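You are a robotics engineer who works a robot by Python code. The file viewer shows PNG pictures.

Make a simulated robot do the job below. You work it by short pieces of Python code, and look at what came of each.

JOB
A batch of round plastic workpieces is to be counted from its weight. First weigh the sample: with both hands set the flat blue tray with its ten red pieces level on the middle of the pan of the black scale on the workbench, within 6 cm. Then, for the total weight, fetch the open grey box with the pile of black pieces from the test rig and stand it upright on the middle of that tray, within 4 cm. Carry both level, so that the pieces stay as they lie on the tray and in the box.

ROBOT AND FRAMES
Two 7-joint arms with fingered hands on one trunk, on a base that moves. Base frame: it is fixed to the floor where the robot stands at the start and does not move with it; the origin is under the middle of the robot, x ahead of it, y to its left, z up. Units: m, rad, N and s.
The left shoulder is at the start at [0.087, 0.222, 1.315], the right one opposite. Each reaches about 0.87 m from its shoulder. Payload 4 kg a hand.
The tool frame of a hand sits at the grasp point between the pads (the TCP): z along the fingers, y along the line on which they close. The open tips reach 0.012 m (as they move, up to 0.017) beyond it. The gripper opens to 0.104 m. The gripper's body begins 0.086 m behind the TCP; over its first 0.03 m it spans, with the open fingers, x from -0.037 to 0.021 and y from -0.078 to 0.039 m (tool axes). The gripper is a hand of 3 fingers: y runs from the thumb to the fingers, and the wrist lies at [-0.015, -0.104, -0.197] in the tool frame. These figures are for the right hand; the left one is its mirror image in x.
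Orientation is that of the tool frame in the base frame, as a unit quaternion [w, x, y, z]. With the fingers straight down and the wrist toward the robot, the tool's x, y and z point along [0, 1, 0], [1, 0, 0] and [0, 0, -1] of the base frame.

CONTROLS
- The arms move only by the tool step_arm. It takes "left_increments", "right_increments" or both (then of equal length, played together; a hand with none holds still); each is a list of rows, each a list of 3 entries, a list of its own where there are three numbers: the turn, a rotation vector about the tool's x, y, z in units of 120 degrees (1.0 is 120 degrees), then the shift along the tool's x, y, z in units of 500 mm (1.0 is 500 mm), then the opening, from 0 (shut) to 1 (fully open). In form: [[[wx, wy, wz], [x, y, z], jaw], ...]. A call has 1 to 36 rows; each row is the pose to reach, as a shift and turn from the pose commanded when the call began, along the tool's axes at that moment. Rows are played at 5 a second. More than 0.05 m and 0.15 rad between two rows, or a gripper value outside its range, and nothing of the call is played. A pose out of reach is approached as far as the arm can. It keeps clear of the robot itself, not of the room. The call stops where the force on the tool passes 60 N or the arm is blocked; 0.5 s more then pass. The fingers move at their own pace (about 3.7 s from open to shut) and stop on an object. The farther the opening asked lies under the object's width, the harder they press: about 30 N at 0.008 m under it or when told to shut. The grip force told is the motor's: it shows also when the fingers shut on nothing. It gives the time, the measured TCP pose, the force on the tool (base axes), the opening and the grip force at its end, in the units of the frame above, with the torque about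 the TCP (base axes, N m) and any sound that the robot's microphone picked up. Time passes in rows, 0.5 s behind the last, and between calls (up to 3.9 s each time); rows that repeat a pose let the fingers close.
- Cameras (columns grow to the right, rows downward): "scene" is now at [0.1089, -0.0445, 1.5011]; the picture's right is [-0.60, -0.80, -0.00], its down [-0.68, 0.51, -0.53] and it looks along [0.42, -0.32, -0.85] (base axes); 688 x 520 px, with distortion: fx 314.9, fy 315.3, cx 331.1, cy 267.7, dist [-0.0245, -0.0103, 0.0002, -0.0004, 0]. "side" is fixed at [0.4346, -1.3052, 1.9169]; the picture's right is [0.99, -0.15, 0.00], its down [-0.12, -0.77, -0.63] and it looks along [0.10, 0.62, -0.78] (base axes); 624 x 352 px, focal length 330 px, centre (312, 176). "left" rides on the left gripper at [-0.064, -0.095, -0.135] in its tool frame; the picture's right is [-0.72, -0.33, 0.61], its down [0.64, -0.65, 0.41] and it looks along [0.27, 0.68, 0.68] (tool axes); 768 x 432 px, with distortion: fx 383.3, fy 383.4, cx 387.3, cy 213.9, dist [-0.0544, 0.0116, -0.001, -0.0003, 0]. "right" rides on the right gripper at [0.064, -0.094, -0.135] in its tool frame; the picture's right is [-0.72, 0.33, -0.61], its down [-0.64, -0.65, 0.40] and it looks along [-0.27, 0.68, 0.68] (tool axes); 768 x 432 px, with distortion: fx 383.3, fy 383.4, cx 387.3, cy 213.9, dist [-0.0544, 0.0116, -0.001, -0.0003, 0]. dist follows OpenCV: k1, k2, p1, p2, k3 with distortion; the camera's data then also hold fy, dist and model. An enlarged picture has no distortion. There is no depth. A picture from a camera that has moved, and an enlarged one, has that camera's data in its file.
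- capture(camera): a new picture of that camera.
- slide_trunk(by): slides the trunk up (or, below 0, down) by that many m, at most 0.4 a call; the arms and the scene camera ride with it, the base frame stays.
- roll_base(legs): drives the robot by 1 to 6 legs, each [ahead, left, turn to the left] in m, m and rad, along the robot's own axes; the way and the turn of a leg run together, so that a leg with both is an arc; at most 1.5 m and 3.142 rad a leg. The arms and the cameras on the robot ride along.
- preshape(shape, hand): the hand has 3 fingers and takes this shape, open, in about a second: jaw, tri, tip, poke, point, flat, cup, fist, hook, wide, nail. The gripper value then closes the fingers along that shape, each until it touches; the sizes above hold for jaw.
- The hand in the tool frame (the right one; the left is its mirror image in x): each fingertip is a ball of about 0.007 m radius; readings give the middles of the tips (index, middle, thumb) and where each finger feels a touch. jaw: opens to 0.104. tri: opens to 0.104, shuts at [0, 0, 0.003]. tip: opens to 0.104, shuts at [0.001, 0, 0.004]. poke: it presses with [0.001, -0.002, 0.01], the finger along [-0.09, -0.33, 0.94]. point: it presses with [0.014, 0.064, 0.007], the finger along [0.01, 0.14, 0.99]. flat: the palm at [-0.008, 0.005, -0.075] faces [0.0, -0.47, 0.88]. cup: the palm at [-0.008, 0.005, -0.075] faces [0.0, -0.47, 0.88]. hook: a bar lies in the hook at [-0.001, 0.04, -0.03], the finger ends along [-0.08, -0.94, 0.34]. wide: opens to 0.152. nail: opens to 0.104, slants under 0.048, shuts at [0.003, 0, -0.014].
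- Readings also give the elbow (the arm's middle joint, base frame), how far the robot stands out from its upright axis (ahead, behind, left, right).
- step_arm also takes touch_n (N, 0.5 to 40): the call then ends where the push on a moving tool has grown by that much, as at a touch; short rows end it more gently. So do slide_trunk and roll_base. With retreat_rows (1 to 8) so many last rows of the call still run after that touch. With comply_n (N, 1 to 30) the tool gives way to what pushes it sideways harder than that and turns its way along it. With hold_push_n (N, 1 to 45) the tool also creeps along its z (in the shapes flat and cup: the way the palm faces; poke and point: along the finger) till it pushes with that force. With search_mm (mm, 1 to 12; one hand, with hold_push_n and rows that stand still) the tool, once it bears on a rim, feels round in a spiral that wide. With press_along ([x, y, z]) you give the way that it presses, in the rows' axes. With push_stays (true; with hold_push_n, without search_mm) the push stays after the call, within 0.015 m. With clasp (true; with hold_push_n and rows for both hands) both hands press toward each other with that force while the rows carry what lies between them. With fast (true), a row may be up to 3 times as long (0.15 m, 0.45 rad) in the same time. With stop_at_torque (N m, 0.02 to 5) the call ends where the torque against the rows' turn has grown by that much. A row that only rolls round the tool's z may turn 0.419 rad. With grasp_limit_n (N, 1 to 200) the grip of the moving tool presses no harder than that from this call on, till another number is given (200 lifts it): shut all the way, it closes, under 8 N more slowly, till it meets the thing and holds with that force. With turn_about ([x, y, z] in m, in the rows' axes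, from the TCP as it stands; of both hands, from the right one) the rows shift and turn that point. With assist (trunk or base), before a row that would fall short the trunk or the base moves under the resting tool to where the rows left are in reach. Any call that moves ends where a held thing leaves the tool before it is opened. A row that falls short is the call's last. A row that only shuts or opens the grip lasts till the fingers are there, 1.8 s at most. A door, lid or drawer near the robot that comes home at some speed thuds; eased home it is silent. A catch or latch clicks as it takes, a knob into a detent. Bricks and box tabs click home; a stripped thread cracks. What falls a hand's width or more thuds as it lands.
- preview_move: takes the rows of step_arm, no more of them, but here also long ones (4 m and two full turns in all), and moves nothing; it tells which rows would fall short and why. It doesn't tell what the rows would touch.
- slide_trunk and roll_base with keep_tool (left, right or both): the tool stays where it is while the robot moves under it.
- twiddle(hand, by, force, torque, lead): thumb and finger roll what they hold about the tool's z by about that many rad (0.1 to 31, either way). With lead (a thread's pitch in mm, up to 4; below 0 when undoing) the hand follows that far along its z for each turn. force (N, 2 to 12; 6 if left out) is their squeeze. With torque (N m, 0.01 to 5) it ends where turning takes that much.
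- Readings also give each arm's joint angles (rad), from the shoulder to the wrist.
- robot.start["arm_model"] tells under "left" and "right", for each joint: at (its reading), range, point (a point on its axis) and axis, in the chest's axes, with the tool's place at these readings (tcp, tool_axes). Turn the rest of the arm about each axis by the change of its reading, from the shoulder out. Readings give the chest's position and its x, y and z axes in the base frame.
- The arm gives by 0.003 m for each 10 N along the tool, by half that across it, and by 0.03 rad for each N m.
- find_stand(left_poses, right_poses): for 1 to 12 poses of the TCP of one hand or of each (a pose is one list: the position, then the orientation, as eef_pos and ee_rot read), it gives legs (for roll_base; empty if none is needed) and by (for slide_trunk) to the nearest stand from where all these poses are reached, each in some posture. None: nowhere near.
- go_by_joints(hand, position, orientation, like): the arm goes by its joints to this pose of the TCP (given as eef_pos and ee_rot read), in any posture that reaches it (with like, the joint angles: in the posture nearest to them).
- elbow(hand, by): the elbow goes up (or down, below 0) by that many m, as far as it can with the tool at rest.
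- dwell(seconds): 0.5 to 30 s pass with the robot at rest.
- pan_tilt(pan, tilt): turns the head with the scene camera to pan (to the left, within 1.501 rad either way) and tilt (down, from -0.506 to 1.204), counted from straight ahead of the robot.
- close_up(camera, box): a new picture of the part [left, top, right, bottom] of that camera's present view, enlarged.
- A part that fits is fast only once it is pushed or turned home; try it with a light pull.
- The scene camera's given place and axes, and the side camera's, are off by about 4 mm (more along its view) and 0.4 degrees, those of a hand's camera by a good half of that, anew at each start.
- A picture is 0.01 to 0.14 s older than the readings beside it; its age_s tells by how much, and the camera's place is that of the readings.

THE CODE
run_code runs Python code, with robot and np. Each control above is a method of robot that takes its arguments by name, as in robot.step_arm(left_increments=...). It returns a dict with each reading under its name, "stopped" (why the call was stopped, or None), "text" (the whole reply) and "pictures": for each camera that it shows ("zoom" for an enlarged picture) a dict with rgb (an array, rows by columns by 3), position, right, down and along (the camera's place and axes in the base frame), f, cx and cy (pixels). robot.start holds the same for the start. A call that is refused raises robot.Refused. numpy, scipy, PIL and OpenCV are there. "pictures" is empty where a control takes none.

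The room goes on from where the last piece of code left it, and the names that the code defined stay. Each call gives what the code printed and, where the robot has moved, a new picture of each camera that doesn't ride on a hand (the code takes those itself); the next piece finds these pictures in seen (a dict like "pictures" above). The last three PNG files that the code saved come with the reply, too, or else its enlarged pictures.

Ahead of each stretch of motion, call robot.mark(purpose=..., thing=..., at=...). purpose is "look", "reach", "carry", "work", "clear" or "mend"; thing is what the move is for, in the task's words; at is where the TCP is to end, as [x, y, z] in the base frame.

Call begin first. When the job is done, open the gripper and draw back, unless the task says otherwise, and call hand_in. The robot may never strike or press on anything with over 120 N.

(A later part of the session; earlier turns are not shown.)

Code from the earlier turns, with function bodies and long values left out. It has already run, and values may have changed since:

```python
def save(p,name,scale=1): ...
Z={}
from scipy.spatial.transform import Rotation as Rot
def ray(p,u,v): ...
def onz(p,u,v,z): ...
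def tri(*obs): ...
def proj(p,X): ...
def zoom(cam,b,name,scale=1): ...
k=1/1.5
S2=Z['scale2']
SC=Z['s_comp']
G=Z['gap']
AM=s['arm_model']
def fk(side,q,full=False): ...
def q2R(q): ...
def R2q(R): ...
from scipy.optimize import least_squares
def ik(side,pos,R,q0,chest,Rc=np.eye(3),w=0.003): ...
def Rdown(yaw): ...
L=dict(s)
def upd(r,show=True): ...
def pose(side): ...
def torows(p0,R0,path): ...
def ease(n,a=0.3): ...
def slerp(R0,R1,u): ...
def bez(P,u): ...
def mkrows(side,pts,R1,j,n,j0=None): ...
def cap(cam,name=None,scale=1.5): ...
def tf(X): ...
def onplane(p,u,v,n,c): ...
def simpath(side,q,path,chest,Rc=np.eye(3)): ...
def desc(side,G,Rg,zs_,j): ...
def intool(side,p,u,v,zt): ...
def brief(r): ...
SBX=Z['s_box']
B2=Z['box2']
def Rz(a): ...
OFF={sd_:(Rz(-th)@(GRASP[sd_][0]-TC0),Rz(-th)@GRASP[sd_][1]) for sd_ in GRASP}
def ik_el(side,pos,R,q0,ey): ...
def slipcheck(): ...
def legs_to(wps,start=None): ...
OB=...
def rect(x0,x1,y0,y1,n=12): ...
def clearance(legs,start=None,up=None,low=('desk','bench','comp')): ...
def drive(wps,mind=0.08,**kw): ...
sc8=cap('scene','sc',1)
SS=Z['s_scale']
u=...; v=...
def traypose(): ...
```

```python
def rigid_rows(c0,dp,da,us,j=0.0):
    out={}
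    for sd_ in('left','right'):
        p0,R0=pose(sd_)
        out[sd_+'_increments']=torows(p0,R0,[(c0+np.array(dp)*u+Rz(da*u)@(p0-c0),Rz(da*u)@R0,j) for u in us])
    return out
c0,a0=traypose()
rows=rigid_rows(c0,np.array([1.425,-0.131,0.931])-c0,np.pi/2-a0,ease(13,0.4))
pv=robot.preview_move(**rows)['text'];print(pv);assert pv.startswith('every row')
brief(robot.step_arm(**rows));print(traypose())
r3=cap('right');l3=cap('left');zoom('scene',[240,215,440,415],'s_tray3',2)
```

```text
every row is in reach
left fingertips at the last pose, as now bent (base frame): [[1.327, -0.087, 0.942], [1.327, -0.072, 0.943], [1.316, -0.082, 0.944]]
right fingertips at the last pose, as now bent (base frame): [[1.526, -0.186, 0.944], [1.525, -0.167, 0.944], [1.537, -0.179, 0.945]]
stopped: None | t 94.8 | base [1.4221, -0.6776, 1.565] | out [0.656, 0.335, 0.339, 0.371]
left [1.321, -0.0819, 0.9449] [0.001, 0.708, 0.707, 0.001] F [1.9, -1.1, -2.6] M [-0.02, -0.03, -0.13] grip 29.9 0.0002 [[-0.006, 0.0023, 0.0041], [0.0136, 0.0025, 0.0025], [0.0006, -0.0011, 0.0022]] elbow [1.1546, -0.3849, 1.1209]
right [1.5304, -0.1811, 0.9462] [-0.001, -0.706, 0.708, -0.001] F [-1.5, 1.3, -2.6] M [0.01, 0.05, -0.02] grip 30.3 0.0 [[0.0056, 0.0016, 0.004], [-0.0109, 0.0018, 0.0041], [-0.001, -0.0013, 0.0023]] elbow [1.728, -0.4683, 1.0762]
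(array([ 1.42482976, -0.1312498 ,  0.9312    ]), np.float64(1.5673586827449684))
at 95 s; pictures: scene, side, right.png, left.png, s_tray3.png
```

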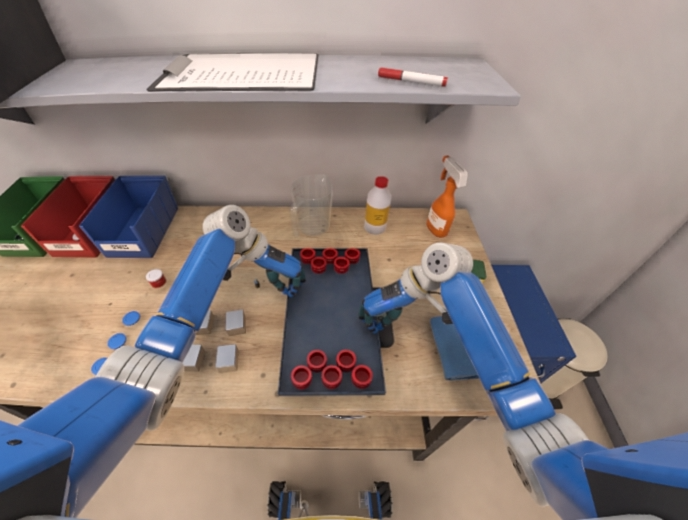

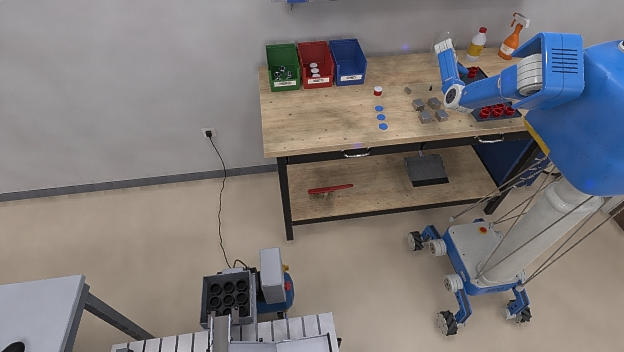

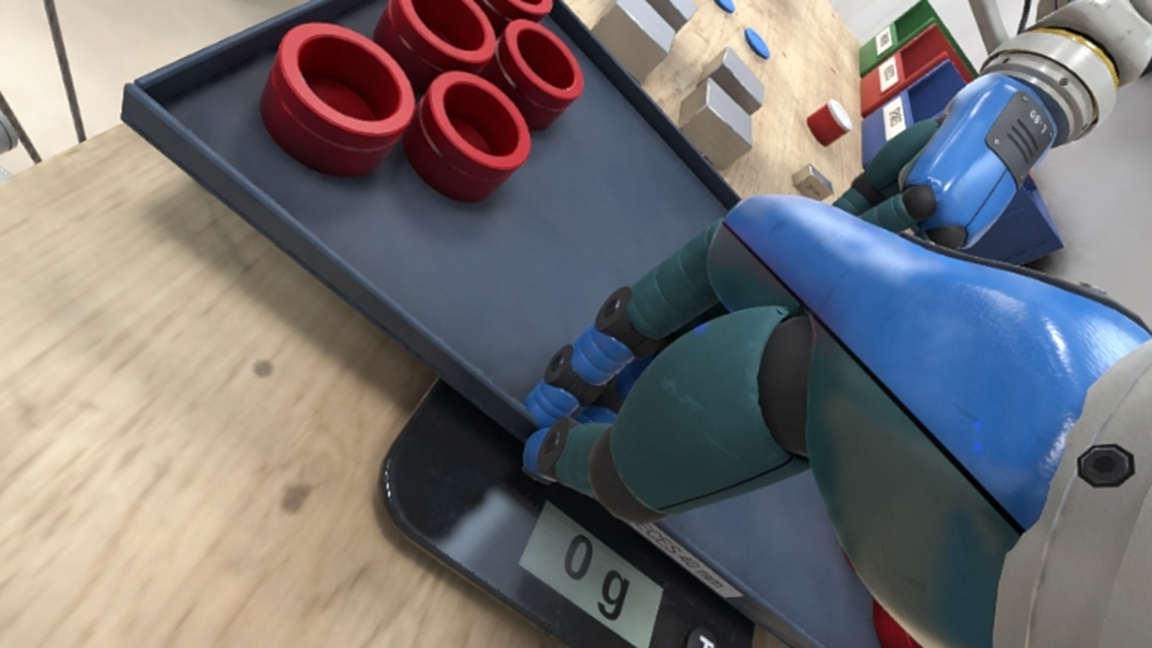

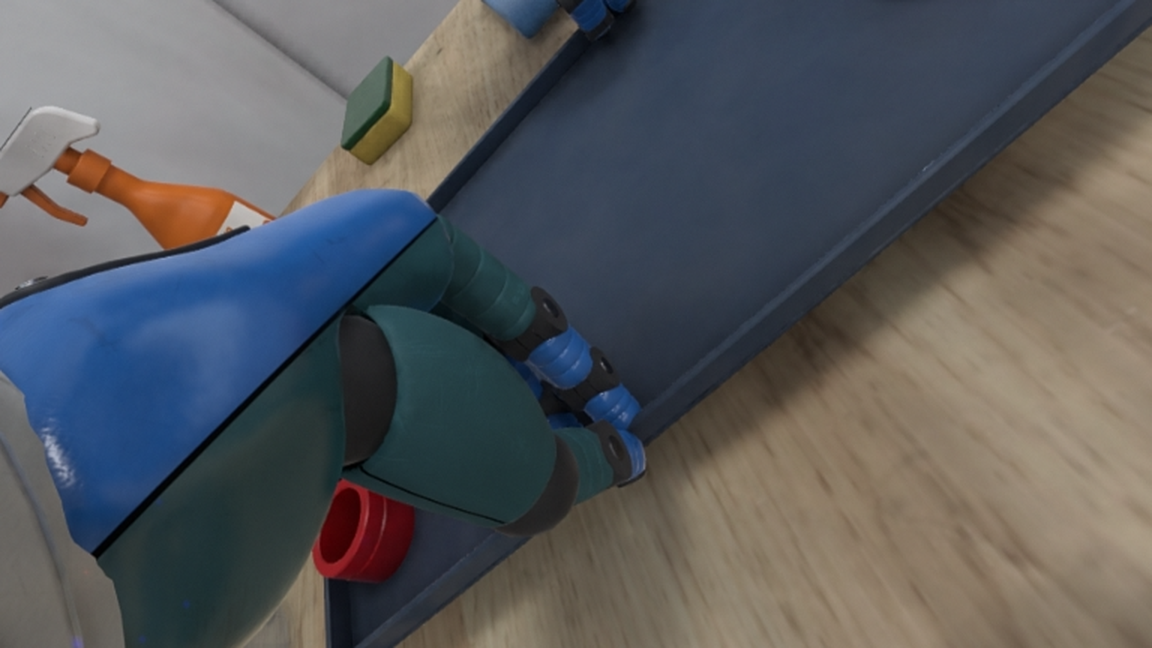

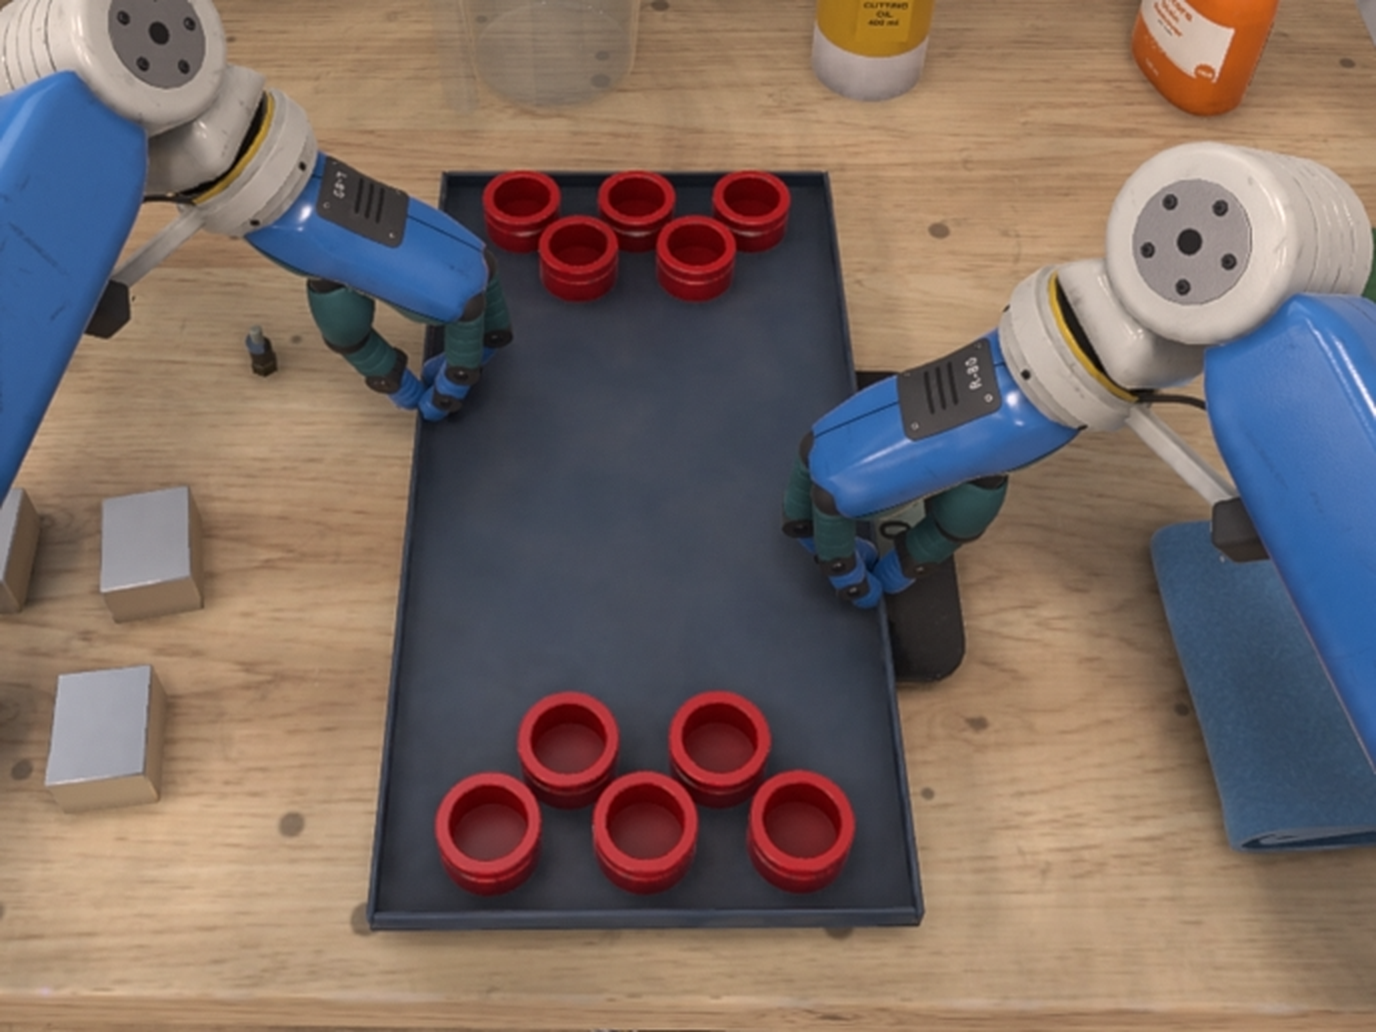

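```python
for z in(.916,.918,.920):
    pts=[onz(r3,u*k,v*k,z) for u,v in((547,502),(663,589),(519,563),(703,625),(688,640),(420,405))]
    print(z,[p[:2].round(4).tolist() for p in pts],np.linalg.norm(pts[0]-pts[1]).round(4))
print('tray bottom edge',onz(r3,735*k,609*k,.9312),onz(r3,440*k,378*k,.9312))
print(tri((r3,547*k,502*k),(SS,952/2,577/2),(S2,889/2,413/2)),tri((r3,663*k,589*k),(SS,955/2,470/2),(S2,790/2,290/2)))
```

```text
0.916 [[1.5353, -0.163], [1.536, -0.1047], [1.5581, -0.1637], [1.5383, -0.0815], [1.5467, -0.0875], [1.5347, -0.2175]] 0.0583
0.918 [[1.5364, -0.164], [1.537, -0.1064], [1.5589, -0.1647], [1.5394, -0.0835], [1.5477, -0.0894], [1.5358, -0.2179]] 0.0576
0.92 [[1.5375, -0.165], [1.5381, -0.1081], [1.5597, -0.1657], [1.5404, -0.0855], [1.5486, -0.0914], [1.5369, -0.2182]] 0.0569
tray bottom edge [ 1.53364581 -0.082409    0.9312    ] [ 1.53185333 -0.21974     0.9312    ]
(array([ 1.5353, -0.1602,  0.9188]), [0.0038, 0.0013, 0.0048]) (array([ 1.5355, -0.1002,  0.9184]), [0.005, 0.0011, 0.005])
at 95 s; pictures: none, as the robot has not moved
```

```python
c0,a0=traypose()
d=np.array([2,5,7.5,9.5,11,12,13,14,15,16,17,18,19])/19
brief(robot.step_arm(**rigid_rows(c0,[-0.001,-0.0015,-0.019],0,d),touch_n=3));print(traypose())
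r3=cap('right')
```

```text
stopped: stopped in row 10 (right hand): the force on the tool changed by as much as was asked; the commanded pose now lies on the row's line, as far along as the tool got | t 97.3 | base [1.4221, -0.6776, 1.565] | out [0.654, 0.335, 0.338, 0.371]
left [1.3214, -0.0849, 0.9322] [0.001, 0.708, 0.707, 0.001] F [0.0, -0.2, -1.3] M [0.0, -0.05, -0.02] grip 30.3 0.0003 [[-0.0085, 0.0021, 0.0042], [0.0115, 0.0029, 0.0039], [-0.0007, -0.0012, 0.0023]] elbow [1.1528, -0.3859, 1.1189]
right [1.5295, -0.1831, 0.9333] [-0.001, -0.707, 0.707, -0.001] F [0.2, -0.4, -0.5] M [0.0, 0.03, 0.01] grip 30.3 0.0 [[0.0073, 0.0018, 0.0036], [-0.0112, 0.002, 0.0039], [0.0001, -0.0013, 0.002]] elbow [1.7294, -0.4723, 1.0757]
>> stopped in row 10 (right hand): the force on the tool changed by as much as was asked; the commanded pose now lies on the row's line, as far along as the tool got
(array([ 1.42457941, -0.13375103,  0.9184    ]), np.float64(1.5687731112430758))
at 97 s; pictures: scene, side, right.png
```

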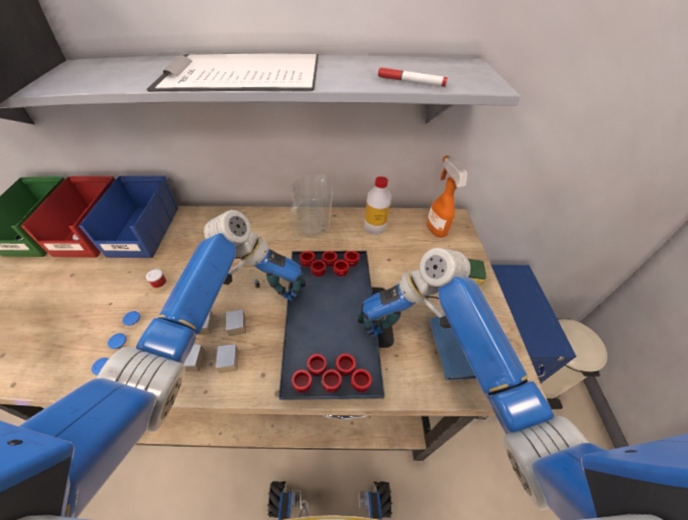

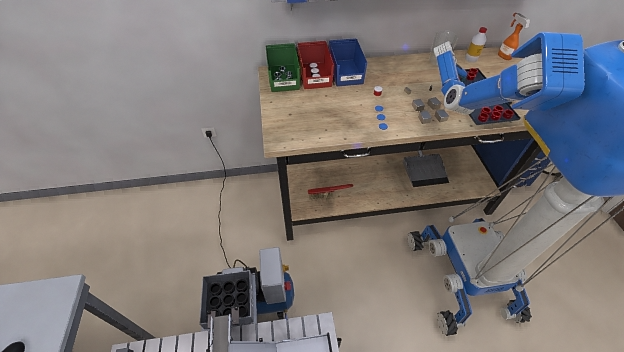

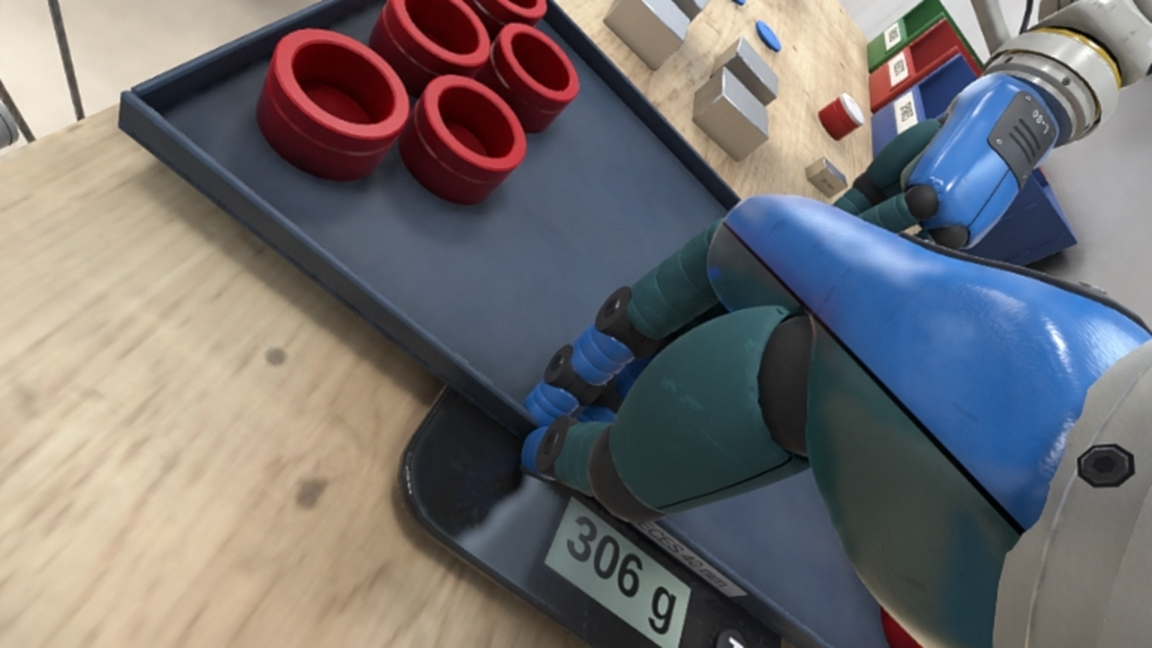

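```python
robot.mark(purpose='clear',thing='flat blue tray',at=(pose('right')[0]+[0,0,0.08]).tolist())
rows=[[[0,0,0],[0,0,0],0.2]]+[[[0,0,0],[0,0,-0.08*u/0.5],0.2 if u<0.25 else 0.3] for u in ease(8,0.45)]
brief(robot.step_arm(left_increments=rows,right_increments=rows))
r3=cap('right');zoom('scene',[240,215,440,415],'s_tray4',2)
print(L['left_joint angles'],L['right_joint angles'],L['chest position'])
```

```text
stopped: None | t 101.0 | base [1.4221, -0.6776, 1.565] | out [0.657, 0.335, 0.347, 0.378]
left [1.3213, -0.0835, 1.0141] [0.001, 0.707, 0.707, 0.0] F [-0.8, -0.2, -0.2] M [0.02, 0.0, 0.0] grip 0.0 0.03 None elbow [1.1465, -0.3724, 1.1309]
right [1.5307, -0.1818, 1.0137] [-0.001, -0.706, 0.708, -0.002] F [-0.4, -0.9, 0.6] M [-0.02, -0.02, -0.01] grip 0.1 0.0299 None elbow [1.7368, -0.4494, 1.0894]
[0.656, 0.271, -0.129, 1.318, 1.0, -1.686, -1.159] [0.403, 0.323, -0.187, 1.756, 1.042, -1.742, -0.981] [1.4244, -0.6724, 1.3555]
at 101 s; pictures: scene, side, right.png, s_tray4.png
```

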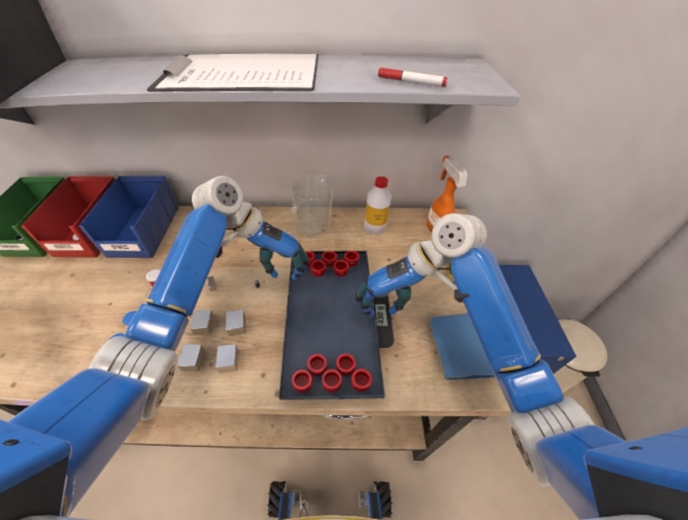

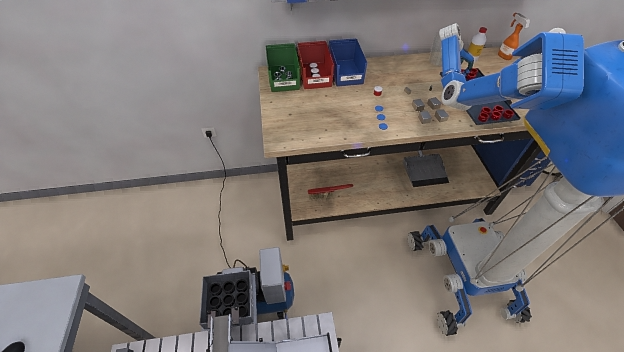

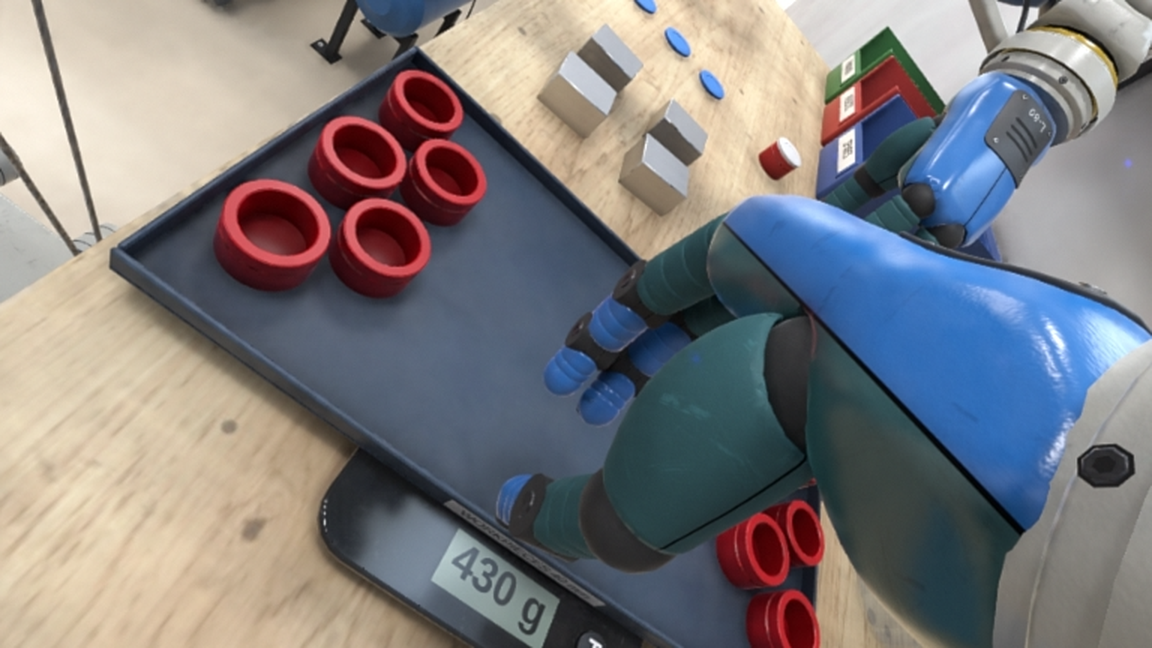

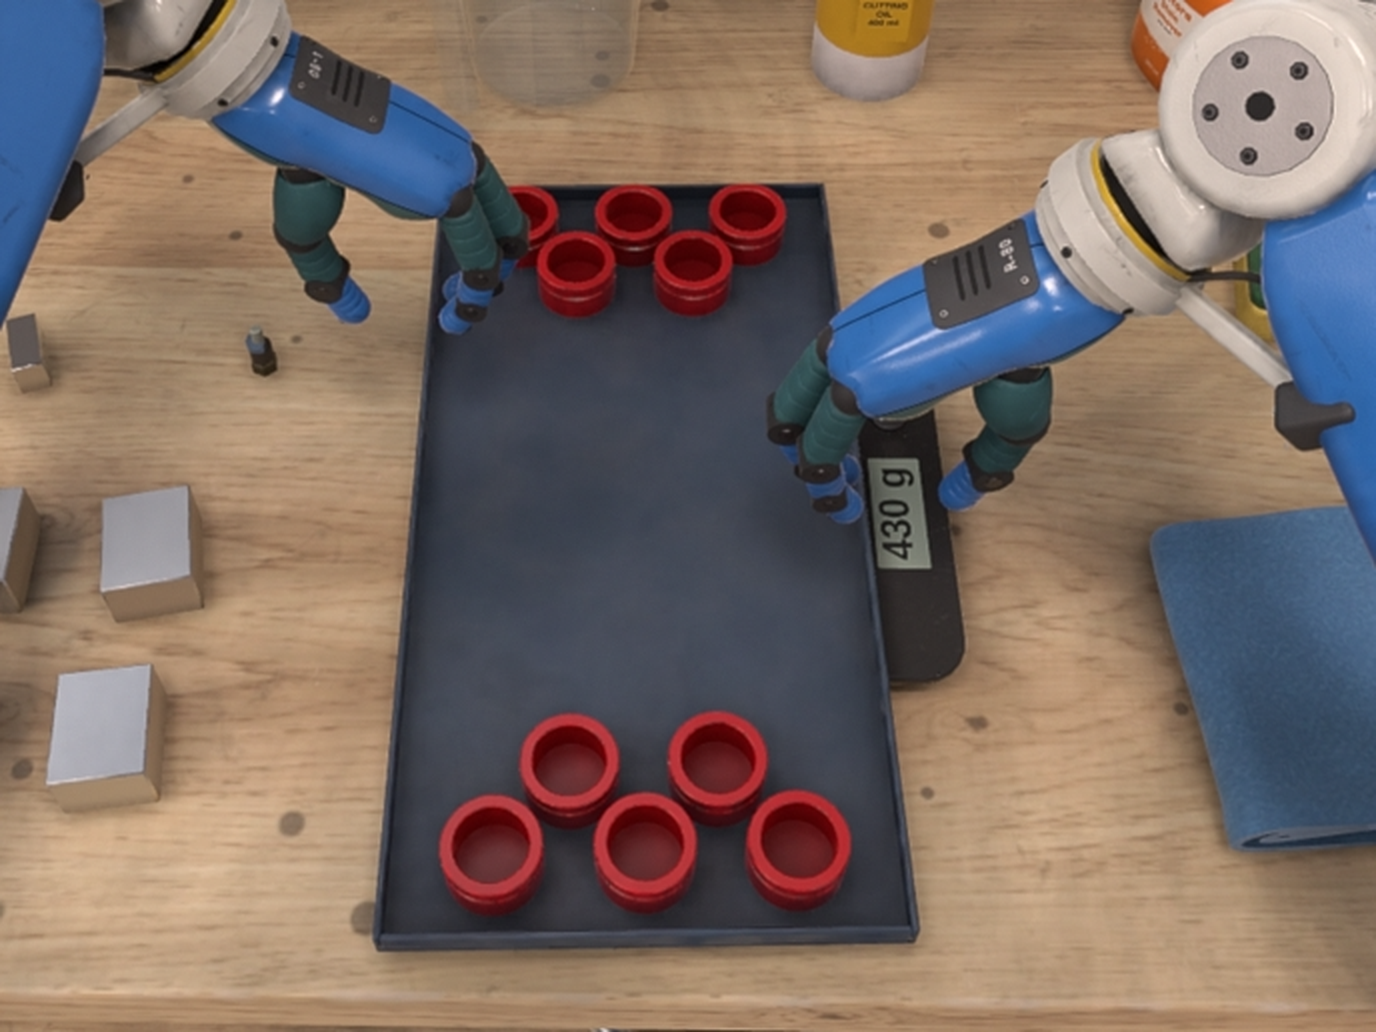

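```python
T4=Z['s_tray4']
TCN=np.array([onz(T4,u/2,v/2,0.931) for u,v in((442,185),(823,184),(917,929),(375,935))]);print(TCN.round(4),TCN.mean(0))
sc9=seen['scene']
print('wheels',[Rz(-1.565)@(onz(sc9,u,v,0.065)-[1.4221,-0.6776,0]) for u,v in((268,500),(393,500),(278,481))])
print('tank',tri((G,829/2,545/2),(SC,600*k,275*k)),[onz(G,829/2,545/2,z).round(3) for z in(.15,.25,.35)],'valve',tri((G,803/2,445/2),(SC,648*k,200*k)),'handle',tri((Z['box'],614,312),(Z['s_rig'],316*k,412*k)))
BL=np.array([0.293,-0.900,0.820]);BR=np.array([0.135,-0.878,0.820]);RB=Rdown(np.pi)
def torobot(X,b): return Rz(-b[2])@(np.array(X)-[b[0],b[1],0])
bnow=L['robot x, y, heading']
for b,cz in(([0.89,-0.70,np.radians(215)],1.25),([0.89,-0.70,np.radians(215)],1.2),([0.88,-0.70,np.radians(205)],1.2),([0.88,-0.74,np.radians(210)],1.2),([0.86,-0.74,np.radians(200)],1.2)):
    print(np.round(b,2),cz);chest=np.array([b[0],b[1],cz]);Rc=Rz(b[2])
    for sd_,g in(('left',BL),('right',BR)):
        p0,R0=pose(sd_);p0=Rc@torobot(p0,bnow)+[b[0],b[1],cz-1.355];R0=Rz(b[2]-bnow[2])@R0
        path=[(bez([p0,g+[0,0,.1],g],u),slerp(R0,RB,u)) for u in np.linspace(0,1,15)]
        o=simpath(sd_,L[sd_+'_joint angles'],path,chest,Rc)
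        print('  ',sd_,torobot(g,b).round(2),o[-1][0].round(2),round(max(x[1] for x in o),4),'maxj6',round(max(abs(x[0][5]) for x in o),2),'elbow',o[-1][2][3].round(2))
```

```text
[[ 1.3196  0.0687  0.931 ]
 [ 1.5274  0.0685  0.931 ]
 [ 1.5322 -0.3291  0.931 ]
 [ 1.3245 -0.3304  0.931 ]] [ 1.42594356 -0.13055304  0.931     ]
wheels [array([0.24200051, 0.24257531, 0.065     ]), array([ 0.24246482, -0.24336705,  0.065     ]), array([0.30581507, 0.21022389, 0.065     ])]
tank (array([ 0.4458, -0.6897,  0.2367]), [0.0088, 0.0088]) [array([ 0.438, -0.661,  0.15 ]), array([ 0.437, -0.698,  0.25 ]), array([ 0.437, -0.734,  0.35 ])] valve (array([ 0.4217, -0.6572,  0.4587]), [0.0003, 0.0003]) handle (array([ 0.5847, -1.0197,  0.5681]), [0.0042, 0.0042])
[ 0.89 -0.7   3.75] 1.25
   left [ 0.6  -0.18  0.82] [ 0.74 -0.31 -0.36  0.88  0.03 -0.96  0.08] 0.0 maxj6 1.68 elbow [ 0.72 -0.93  1.04]
   right [ 0.72 -0.29  0.82] [ 0.69  0.15  0.1   0.95 -0.29 -1.12  0.72] 0.0 maxj6 1.74 elbow [ 0.5  -0.67  1.03]
[ 0.89 -0.7   3.75] 1.2
   left [ 0.6  -0.18  0.82] [ 0.75 -0.29 -0.38  1.03  0.06 -1.11  0.1 ] 0.0 maxj6 1.68 elbow [ 0.72 -0.94  0.99]
   right [ 0.72 -0.29  0.82] [ 0.69  0.18  0.07  1.09 -0.24 -1.27  0.69] 0.0 maxj6 1.74 elbow [ 0.49 -0.67  0.98]
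[ 0.88 -0.7   3.58] 1.2
   left [ 0.62 -0.07  0.82] [ 0.58 -0.16 -0.31  1.33  0.02 -1.24  0.1 ] 0.0 maxj6 1.68 elbow [ 0.71 -0.94  0.95]
   right [ 0.75 -0.15  0.82] [ 0.86  0.06 -0.07  0.87 -0.24 -1.18  0.75] 0.0 maxj6 1.74 elbow [ 0.49 -0.66  1.01]
[ 0.88 -0.74  3.67] 1.2
   left [ 0.59 -0.15  0.82] [ 0.63 -0.27 -0.41  1.2  -0.03 -1.19  0.16] 0.0 maxj6 1.68 elbow [ 0.71 -0.96  0.96]
   right [ 0.71 -0.25  0.82] [ 0.67  0.14  0.04  1.16 -0.22 -1.28  0.64] 0.0 maxj6 1.74 elbow [ 0.5  -0.68  0.97]
[ 0.86 -0.74  3.49] 1.2
   left [ 0.59 -0.04  0.82] [ 0.45 -0.15 -0.34  1.51 -0.06 -1.31  0.16] 0.0 maxj6 1.68 elbow [ 0.7  -0.96  0.93]
   right [ 0.73 -0.12  0.82] [ 0.78  0.01 -0.1   1.01 -0.24 -1.23  0.69] 0.0 maxj6 1.74 elbow [ 0.5  -0.67  0.99]
at 101 s; pictures: none, as the robot has not moved
```

```python
BODY=rect(-0.31,0.31,-0.25,0.25);UP=np.vstack([rect(-0.15,0.4,-0.38,0.35),rect(0.3,0.66,-0.28,0.28)])
OB['comp']=[0.05,0.45,-0.9,-0.56];OB['rig']=[-0.17,0.59,-2.72,-0.975];OB['bench']=[0.43,1.84,-0.27,0.31];OB['rigtall']=[-0.17,0.5,-2.72,-1.4]
low=('desk','bench','comp','rig')
robot.mark(purpose='reach',thing='open grey box',at=BR.tolist())
drive([[1.12,-0.78,np.radians(195)]],mind=0.04,low=low)
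upd(robot.pan_tilt(pan=-0.15,tilt=0.85),False)
sc10=cap('scene','sc',2)
```

```text
[[0.204, 0.307, 1.838]] ({'wallN': 0.254, 'rig': 0.235, 'bench': 0.0, 'comp': 0.306, 'rigtall': 0.187}, array([ 1.12 , -0.78 ,  3.403]))
Traceback (most recent call last):
  File "code46", line 6, in <module>
    drive([[1.12,-0.78,np.radians(195)]],mind=0.04,low=low)
    ~~~~~^^^^^^^^^^^^^^^^^^^^^^^^^^^^^^^^^^^^^^^^^^^^^^^^^^
  File "code37", line 3, in drive
    lg=legs_to(wps);c=clearance(lg,**kw);print(np.round(lg,3).tolist(),c);assert min(list(c[0].values())+[9])>mind
                                                                                 ^^^^^^^^^^^^^^^^^^^^^^^^^^^^^^^^^
AssertionError
at 101 s; pictures: none, as the robot has not moved
```

```python
drive([[1.36,-0.80,np.radians(120)],[1.10,-0.78,np.radians(198)]],mind=0.06,low=low)
upd(robot.pan_tilt(pan=-0.15,tilt=0.8),False)
sc10=cap('scene','sc',2)
```

```text
[[-0.104, 0.092, 0.529], [0.27, 0.081, 1.361]] ({'wallN': 0.339, 'rig': 0.235, 'bench': 0.096, 'comp': 0.278, 'rigtall': 0.161}, array([ 1.1  , -0.78 ,  3.456]))
stopped: None | t 106.1 | base [1.1008, -0.7774, -2.836] | out [0.658, 0.345, 0.349, 0.377]
left [0.5694, -1.0623, 1.0124] [0.0, -0.155, 0.988, 0.001] F [-0.1, 0.0, -0.4] M [-0.01, 0.0, 0.03] grip 0.0 0.03 None elbow [0.9007, -1.1383, 1.131]
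right [0.5992, -0.8308, 1.0123] [-0.002, 0.988, 0.154, 0.003] F [-0.1, 0.0, -0.8] M [0.01, 0.03, -0.01] grip 0.0 0.0305 None elbow [0.7892, -0.5537, 1.092]
>> cut short: leg 2
at 107 s; pictures: scene, side, sc.png
```

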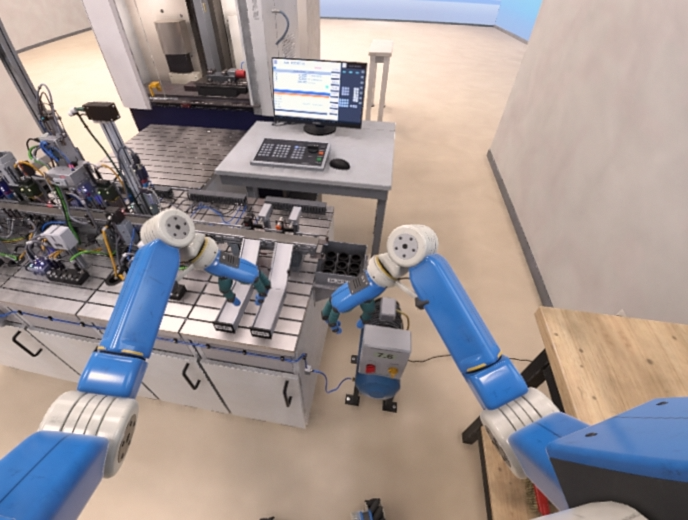

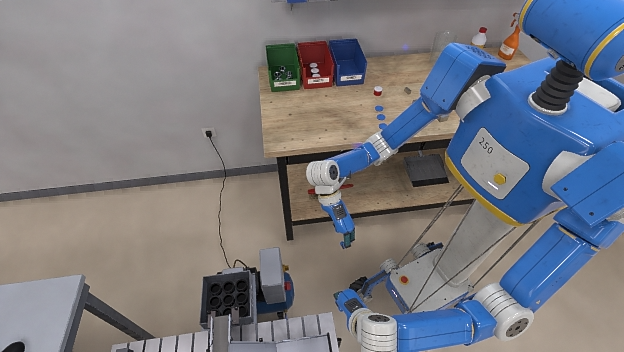

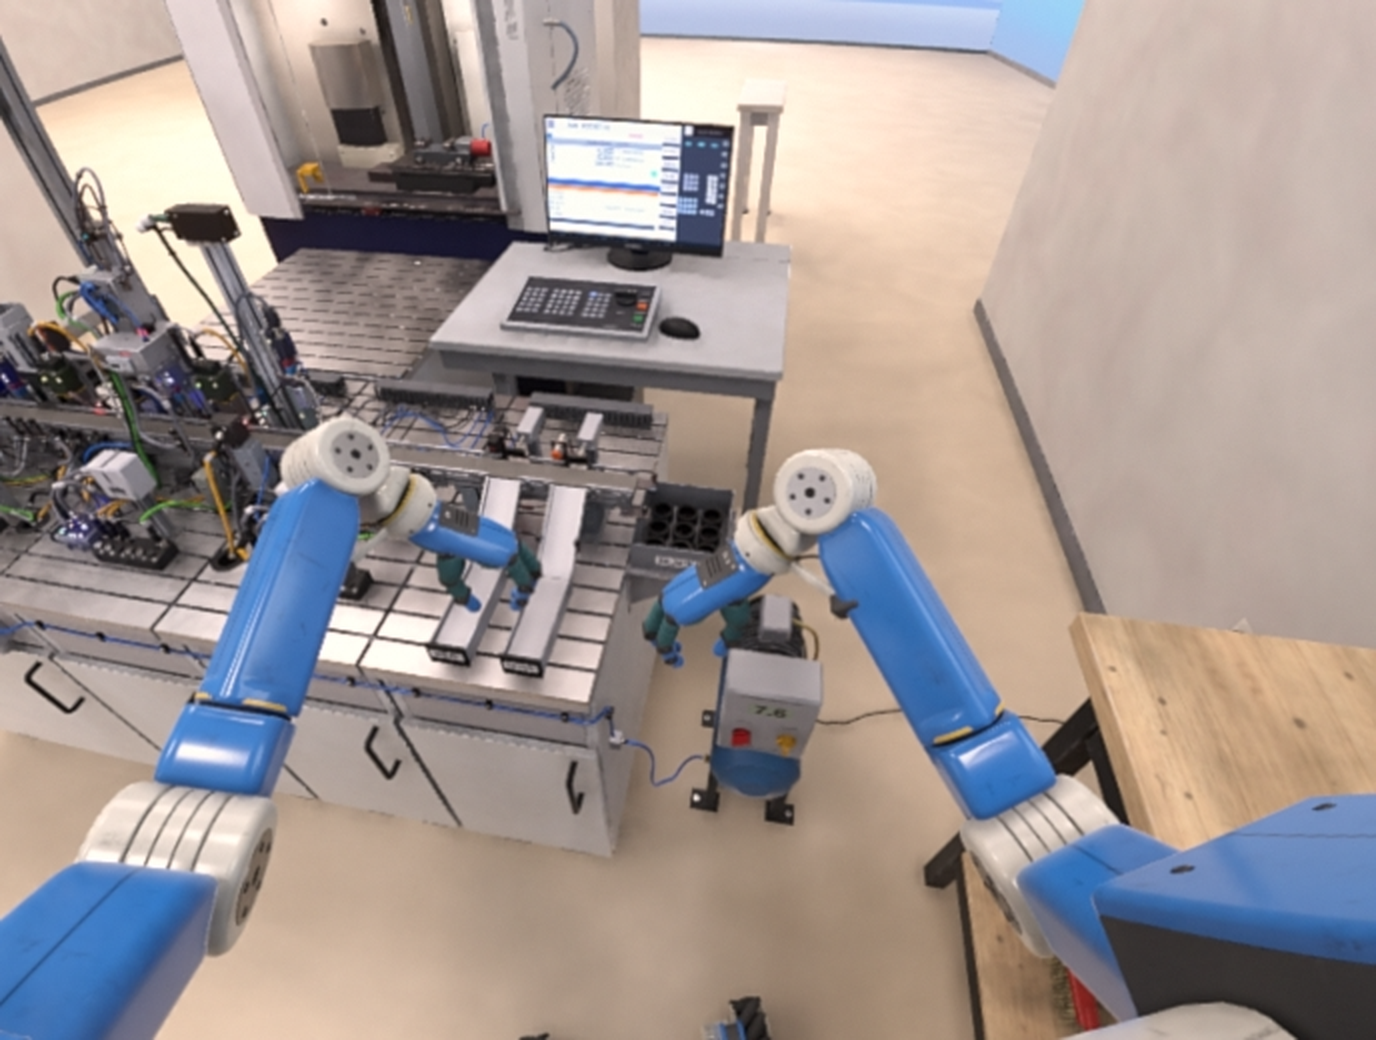

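```python
OB['rigtall']=[-0.17,0.5,-2.72,-1.45]
drive([[0.88,-0.73,np.radians(205)]],mind=0.04,low=low)
sc11=robot.capture(camera='scene')['pictures']['scene']
u,v=proj(sc11,[0.214,-0.9,0.82])[0];zoom('scene',[int(u-70),int(v-52),int(u+70),int(v+52)],'s_box2',2)
n=22
def mk2(side,pts,R1,j,n,a=0.25):
    p0,R0=pose(side);path=[(bez([p0]+list(pts),u),slerp(R0,R1,u),j) for u in ease(n,a)]
    return torows(p0,R0,path),path
rl,pl=mk2('left',[BL+[0,0,0.17]],RB,0.2,n);rr,pr=mk2('right',[[0.22,-0.80,1.01],BR+[0,0,0.17]],RB,0.2,n)
print(robot.preview_move(left_increments=rl,right_increments=rr)['text'])
ch=np.array(L['chest position']);Rc=np.array(L['chest axes']).T
ol=simpath('left',L['left_joint angles'],[x[:2] for x in pl],ch,Rc);orr=simpath('right',L['right_joint angles'],[x[:2] for x in pr],ch,Rc)
def spheres(side,p,R,pts):
    sg=1 if side=='right' else -1;S=[]
    for t in np.linspace(0,1,7): S.append((*(pts[3]*(1-t)+pts[5]*t),0.06))
    for t in np.linspace(0,1,4): S.append((*(pts[5]*(1-t)+(p+R@[0,0.01,-0.085])*t),0.05-0.02*t))
    S.append((*(p+R@[0,0,-0.04]),0.045));S.append((*(p+R@[sg*0.07,-0.11,-0.15]),0.025));return np.array(S)
def armgap(a,b):
    A=spheres('left',*a);B_=spheres('right',*b);D=np.linalg.norm(A[:,None,:3]-B_[None,:,:3],axis=2)-A[:,None,3]-B_[None,:,3];return round(D.min(),3),np.unravel_index(D.argmin(),D.shape)
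for i in range(0,n,3): print(i,armgap((*pl[i][:2],ol[i][2]),(*pr[i][:2],orr[i][2])),ol[i][0].round(2),orr[i][0].round(2))
```

```text
[[0.189, -0.124, 0.133]] ({'rig': 0.058, 'bench': 0.102, 'comp': 0.043, 'rigtall': 0.187}, array([ 0.88 , -0.73 , -2.705]))
stopped: None | t 109.6 | base [0.8798, -0.7327, -2.703] | out [0.656, 0.346, 0.347, 0.379]
left [0.392, -1.0786, 1.0142] [-0.001, -0.22, 0.976, 0.0] F [0.0, -0.2, 0.8] M [-0.02, 0.0, -0.01] grip 0.0 0.03 None elbow [0.7295, -1.1126, 1.1335]
right [0.3895, -0.8476, 1.0157] [-0.001, 0.976, 0.219, 0.002] F [0.0, 0.0, -0.1] M [0.01, 0.02, 0.02] grip 0.1 0.0305 None elbow [0.5426, -0.5468, 1.0866]
every row is in reach
left fingertips at the last pose, as now bent (base frame): [[0.271, -0.895, 0.985], [0.27, -0.912, 0.985], [0.316, -0.901, 0.986]]
right fingertips at the last pose, as now bent (base frame): [[0.113, -0.884, 0.985], [0.114, -0.867, 0.985], [0.159, -0.878, 0.986]]
0 (np.float64(0.141), (np.int64(11), np.int64(11))) [ 0.66  0.27 -0.13  1.3   0.99 -1.68 -1.16] [ 0.41  0.32 -0.18  1.74  1.05 -1.74 -0.99]
3 (np.float64(0.134), (np.int64(11), np.int64(11))) [ 0.64  0.23 -0.14  1.34  0.94 -1.63 -1.06] [ 0.41  0.33 -0.14  1.72  0.99 -1.69 -0.91]
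6 (np.float64(0.12), (np.int64(11), np.int64(11))) [ 0.61  0.16 -0.17  1.41  0.8  -1.54 -0.85] [ 0.41  0.32 -0.06  1.67  0.84 -1.57 -0.72]
9 (np.float64(0.103), (np.int64(11), np.int64(11))) [ 0.58  0.08 -0.2   1.45  0.62 -1.45 -0.62] [ 0.44  0.28 -0.02  1.61  0.63 -1.45 -0.47]
12 (np.float64(0.087), (np.int64(11), np.int64(11))) [ 0.56 -0.01 -0.25  1.46  0.42 -1.37 -0.39] [ 0.5   0.21  0.    1.52  0.35 -1.35 -0.17]
15 (np.float64(0.025), (np.int64(9), np.int64(12))) [ 0.56 -0.11 -0.29  1.43  0.2  -1.32 -0.15] [ 0.6   0.13  0.01  1.35  0.05 -1.29  0.18]
18 (np.float64(0.006), (np.int64(12), np.int64(3))) [ 0.58 -0.2  -0.32  1.36 -0.   -1.28  0.07] [ 0.74  0.07  0.02  1.12 -0.21 -1.26  0.54]
21 (np.float64(-0.013), (np.int64(12), np.int64(3))) [ 0.58 -0.23 -0.32  1.33 -0.05 -1.27  0.13] [ 0.78  0.06  0.02  1.04 -0.26 -1.25  0.64]
at 110 s; pictures: scene, side, s_box2.png
```

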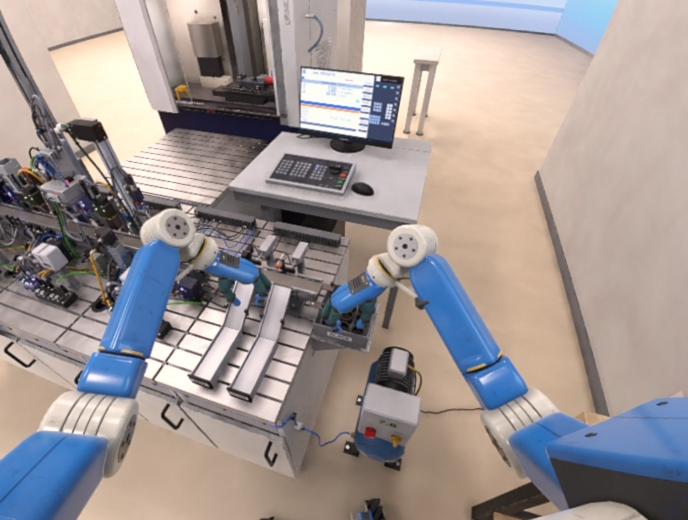

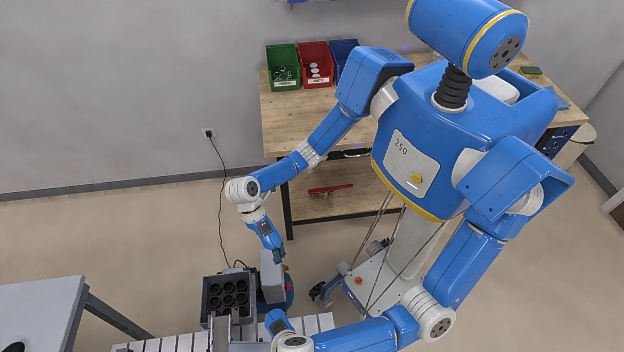

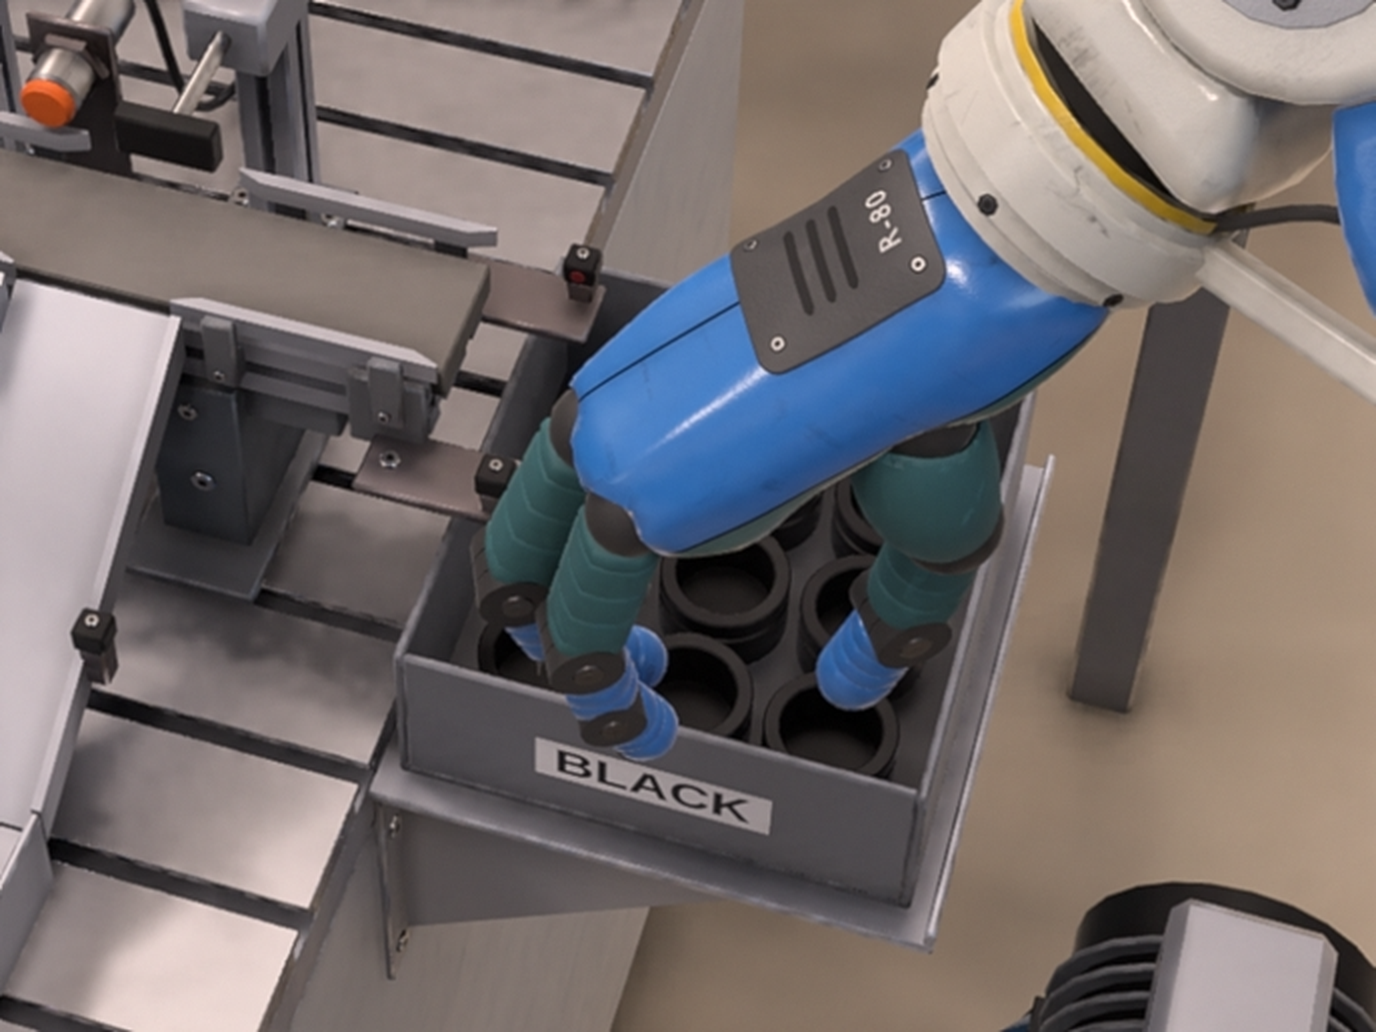

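```python
S3=Z['s_box2']
print('NE',tri((SBX,273/2,675/2),(B2,714/2,135/2),(S3,921/2,794/2)),'SE',tri((SBX,635/2,336/2),(B2,722/2,546/2),(S3,395/2,656/2)),'sensE',tri((SBX,645/2,286/2),(B2,589/2,462/2),(S3,496/2,464/2)))
BL=np.array([0.293,-0.904,0.818]);BR=np.array([0.135,-0.870,0.818])
def ik_ez(side,pos,R,q0,ez,chest,Rc):
    pos=Rc.T@(pos-chest);R=Rc.T@R;rg=np.array(AM[side]['range'])
    def f(q):
        p,Rr,pts=fk(side,q,True);return np.r_[p-pos,0.3*Rot.from_matrix(Rr@R.T).as_rotvec(),0.1*(pts[3][2]+chest[2]-ez),1e-4*(q-q0)]
    return least_squares(f,q0,bounds=(rg[:,0],rg[:,1])).x
rl,pl=mk2('left',[BL+[0,0,0.17]],RB,0.18,n);rr,pr=mk2('right',[[0.22,-0.80,1.01],BR+[0,0,0.17]],RB,0.18,n)
pl2=pl+[(BL+[0,0,0.125],RB,0)];pr2=pr+[(BR+[0,0,0.125],RB,0)]
ol=simpath('left',L['left_joint angles'],[x[:2] for x in pl2],ch,Rc)
for up in(0,0.06,0.12,0.18):
    q=ik_ez('right',*pose('right'),np.array(L['right_joint angles']),1.087+up,ch,Rc)
    orr=simpath('right',q,[x[:2] for x in pr2],ch,Rc)
    print(up,[armgap((*pl2[i][:2],ol[i][2]),(*pr2[i][:2],orr[i][2])) for i in(17,21,22)],orr[-1][0].round(2),orr[0][2][3].round(2),orr[-1][2][3].round(2))
```

```text
NE (array([ 0.2946, -0.8127,  0.8312]), [0.0011, 0.0008, 0.0005]) SE (array([ 0.2924, -0.9668,  0.8305]), [0.0012, 0.0017, 0.0009]) sensE (array([ 0.2541, -0.9473,  0.8792]), [0.0009, 0.0012, 0.0005])
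0 [(np.float64(0.006), (np.int64(9), np.int64(12))), (np.float64(-0.008), (np.int64(12), np.int64(3))), (np.float64(0.001), (np.int64(12), np.int64(3)))] [ 0.75  0.03  0.06  0.94 -0.31 -1.12  0.65] [ 0.55 -0.56  1.09] [ 0.51 -0.68  1.14]
0.06 [(np.float64(0.006), (np.int64(9), np.int64(12))), (np.float64(0.024), (np.int64(12), np.int64(3))), (np.float64(0.025), (np.int64(9), np.int64(12)))] [ 0.78  0.25 -0.37  0.94  0.03 -1.15  0.88] [ 0.49 -0.49  1.15] [ 0.48 -0.64  1.16]
0.12 [(np.float64(0.006), (np.int64(9), np.int64(12))), (np.float64(0.025), (np.int64(9), np.int64(12))), (np.float64(0.025), (np.int64(9), np.int64(12)))] [ 0.86  0.39 -0.69  0.95  0.27 -1.13  1.06] [ 0.45 -0.46  1.21] [ 0.45 -0.62  1.18]
0.18 [(np.float64(0.006), (np.int64(9), np.int64(12))), (np.float64(0.025), (np.int64(9), np.int64(12))), (np.float64(0.025), (np.int64(9), np.int64(12)))] [ 0.98  0.5  -1.02  0.95  0.5  -1.07  1.23] [ 0.43 -0.46  1.27] [ 0.43 -0.61  1.22]
at 110 s; pictures: none, as the robot has not moved
```

```python
robot.mark(purpose='reach',thing='open grey box',at=BR.tolist())
r=upd(robot.elbow(hand='right',by=0.12),False);print(r['stopped'],r['right_elbow'])
rl,pl=mk2('left',[[0.37,-1.02,1.005],BL+[0,0,0.17]],RB,0.18,23);rr,pr=mk2('right',[[0.22,-0.80,1.01],BR+[0,0,0.17]],RB,0.18,20)
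rr+=[rr[-1]]*3;pr+=[pr[-1]]*3
ol=simpath('left',L['left_joint angles'],[x[:2] for x in pl],ch,Rc);orr=simpath('right',L['right_joint angles'],[x[:2] for x in pr],ch,Rc)
g=[armgap((*pl[i][:2],ol[i][2]),(*pr[i][:2],orr[i][2]))[0] for i in range(23)];print(np.array(g))
pv=robot.preview_move(left_increments=rl,right_increments=rr)['text'];print(pv)
assert pv.startswith('every row') and min(g)>0.015
brief(robot.step_arm(left_increments=rl,right_increments=rr));print(L['left_joint angles'],L['right_joint angles'],L['chest position'])
l4=cap('left');r4=cap('right');zoom('scene',[250,190,450,370],'a',2)
```

```text
None [0.4525, -0.4604, 1.2068]
[0.142 0.142 0.143 0.144 0.144 0.144 0.143 0.142 0.14  0.138 0.134 0.13
 0.11  0.082 0.055 0.035 0.026 0.025 0.026 0.026 0.025 0.025 0.025]
every row is in reach
left fingertips at the last pose, as now bent (base frame): [[0.272, -0.898, 0.983], [0.271, -0.915, 0.983], [0.317, -0.904, 0.984]]
right fingertips at the last pose, as now bent (base frame): [[0.113, -0.875, 0.984], [0.114, -0.858, 0.984], [0.159, -0.869, 0.985]]
stopped: None | t 116.3 | base [0.8799, -0.7329, -2.703] | out [0.785, 0.345, 0.295, 0.391]
left [0.2932, -0.9036, 0.9872] [0.0, -0.705, 0.71, -0.001] F [-0.1, 0.2, -0.4] M [-0.02, 0.0, 0.01] grip 0.1 0.018 None elbow [0.6813, -1.063, 1.1499]
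right [0.1365, -0.8695, 0.9867] [0.0, 0.707, -0.707, 0.002] F [-1.1, 0.2, -0.3] M [0.0, -0.03, 0.03] grip 0.0 0.0185 None elbow [0.4382, -0.6013, 1.1996]
[0.789, 0.145, -0.784, 1.372, 0.344, -1.215, 0.555] [0.878, 0.463, -0.691, 1.101, 0.325, -1.257, 1.066] [0.88, -0.7323, 1.3574]
at 116 s; pictures: scene, side, left.png, right.png, a.png
```

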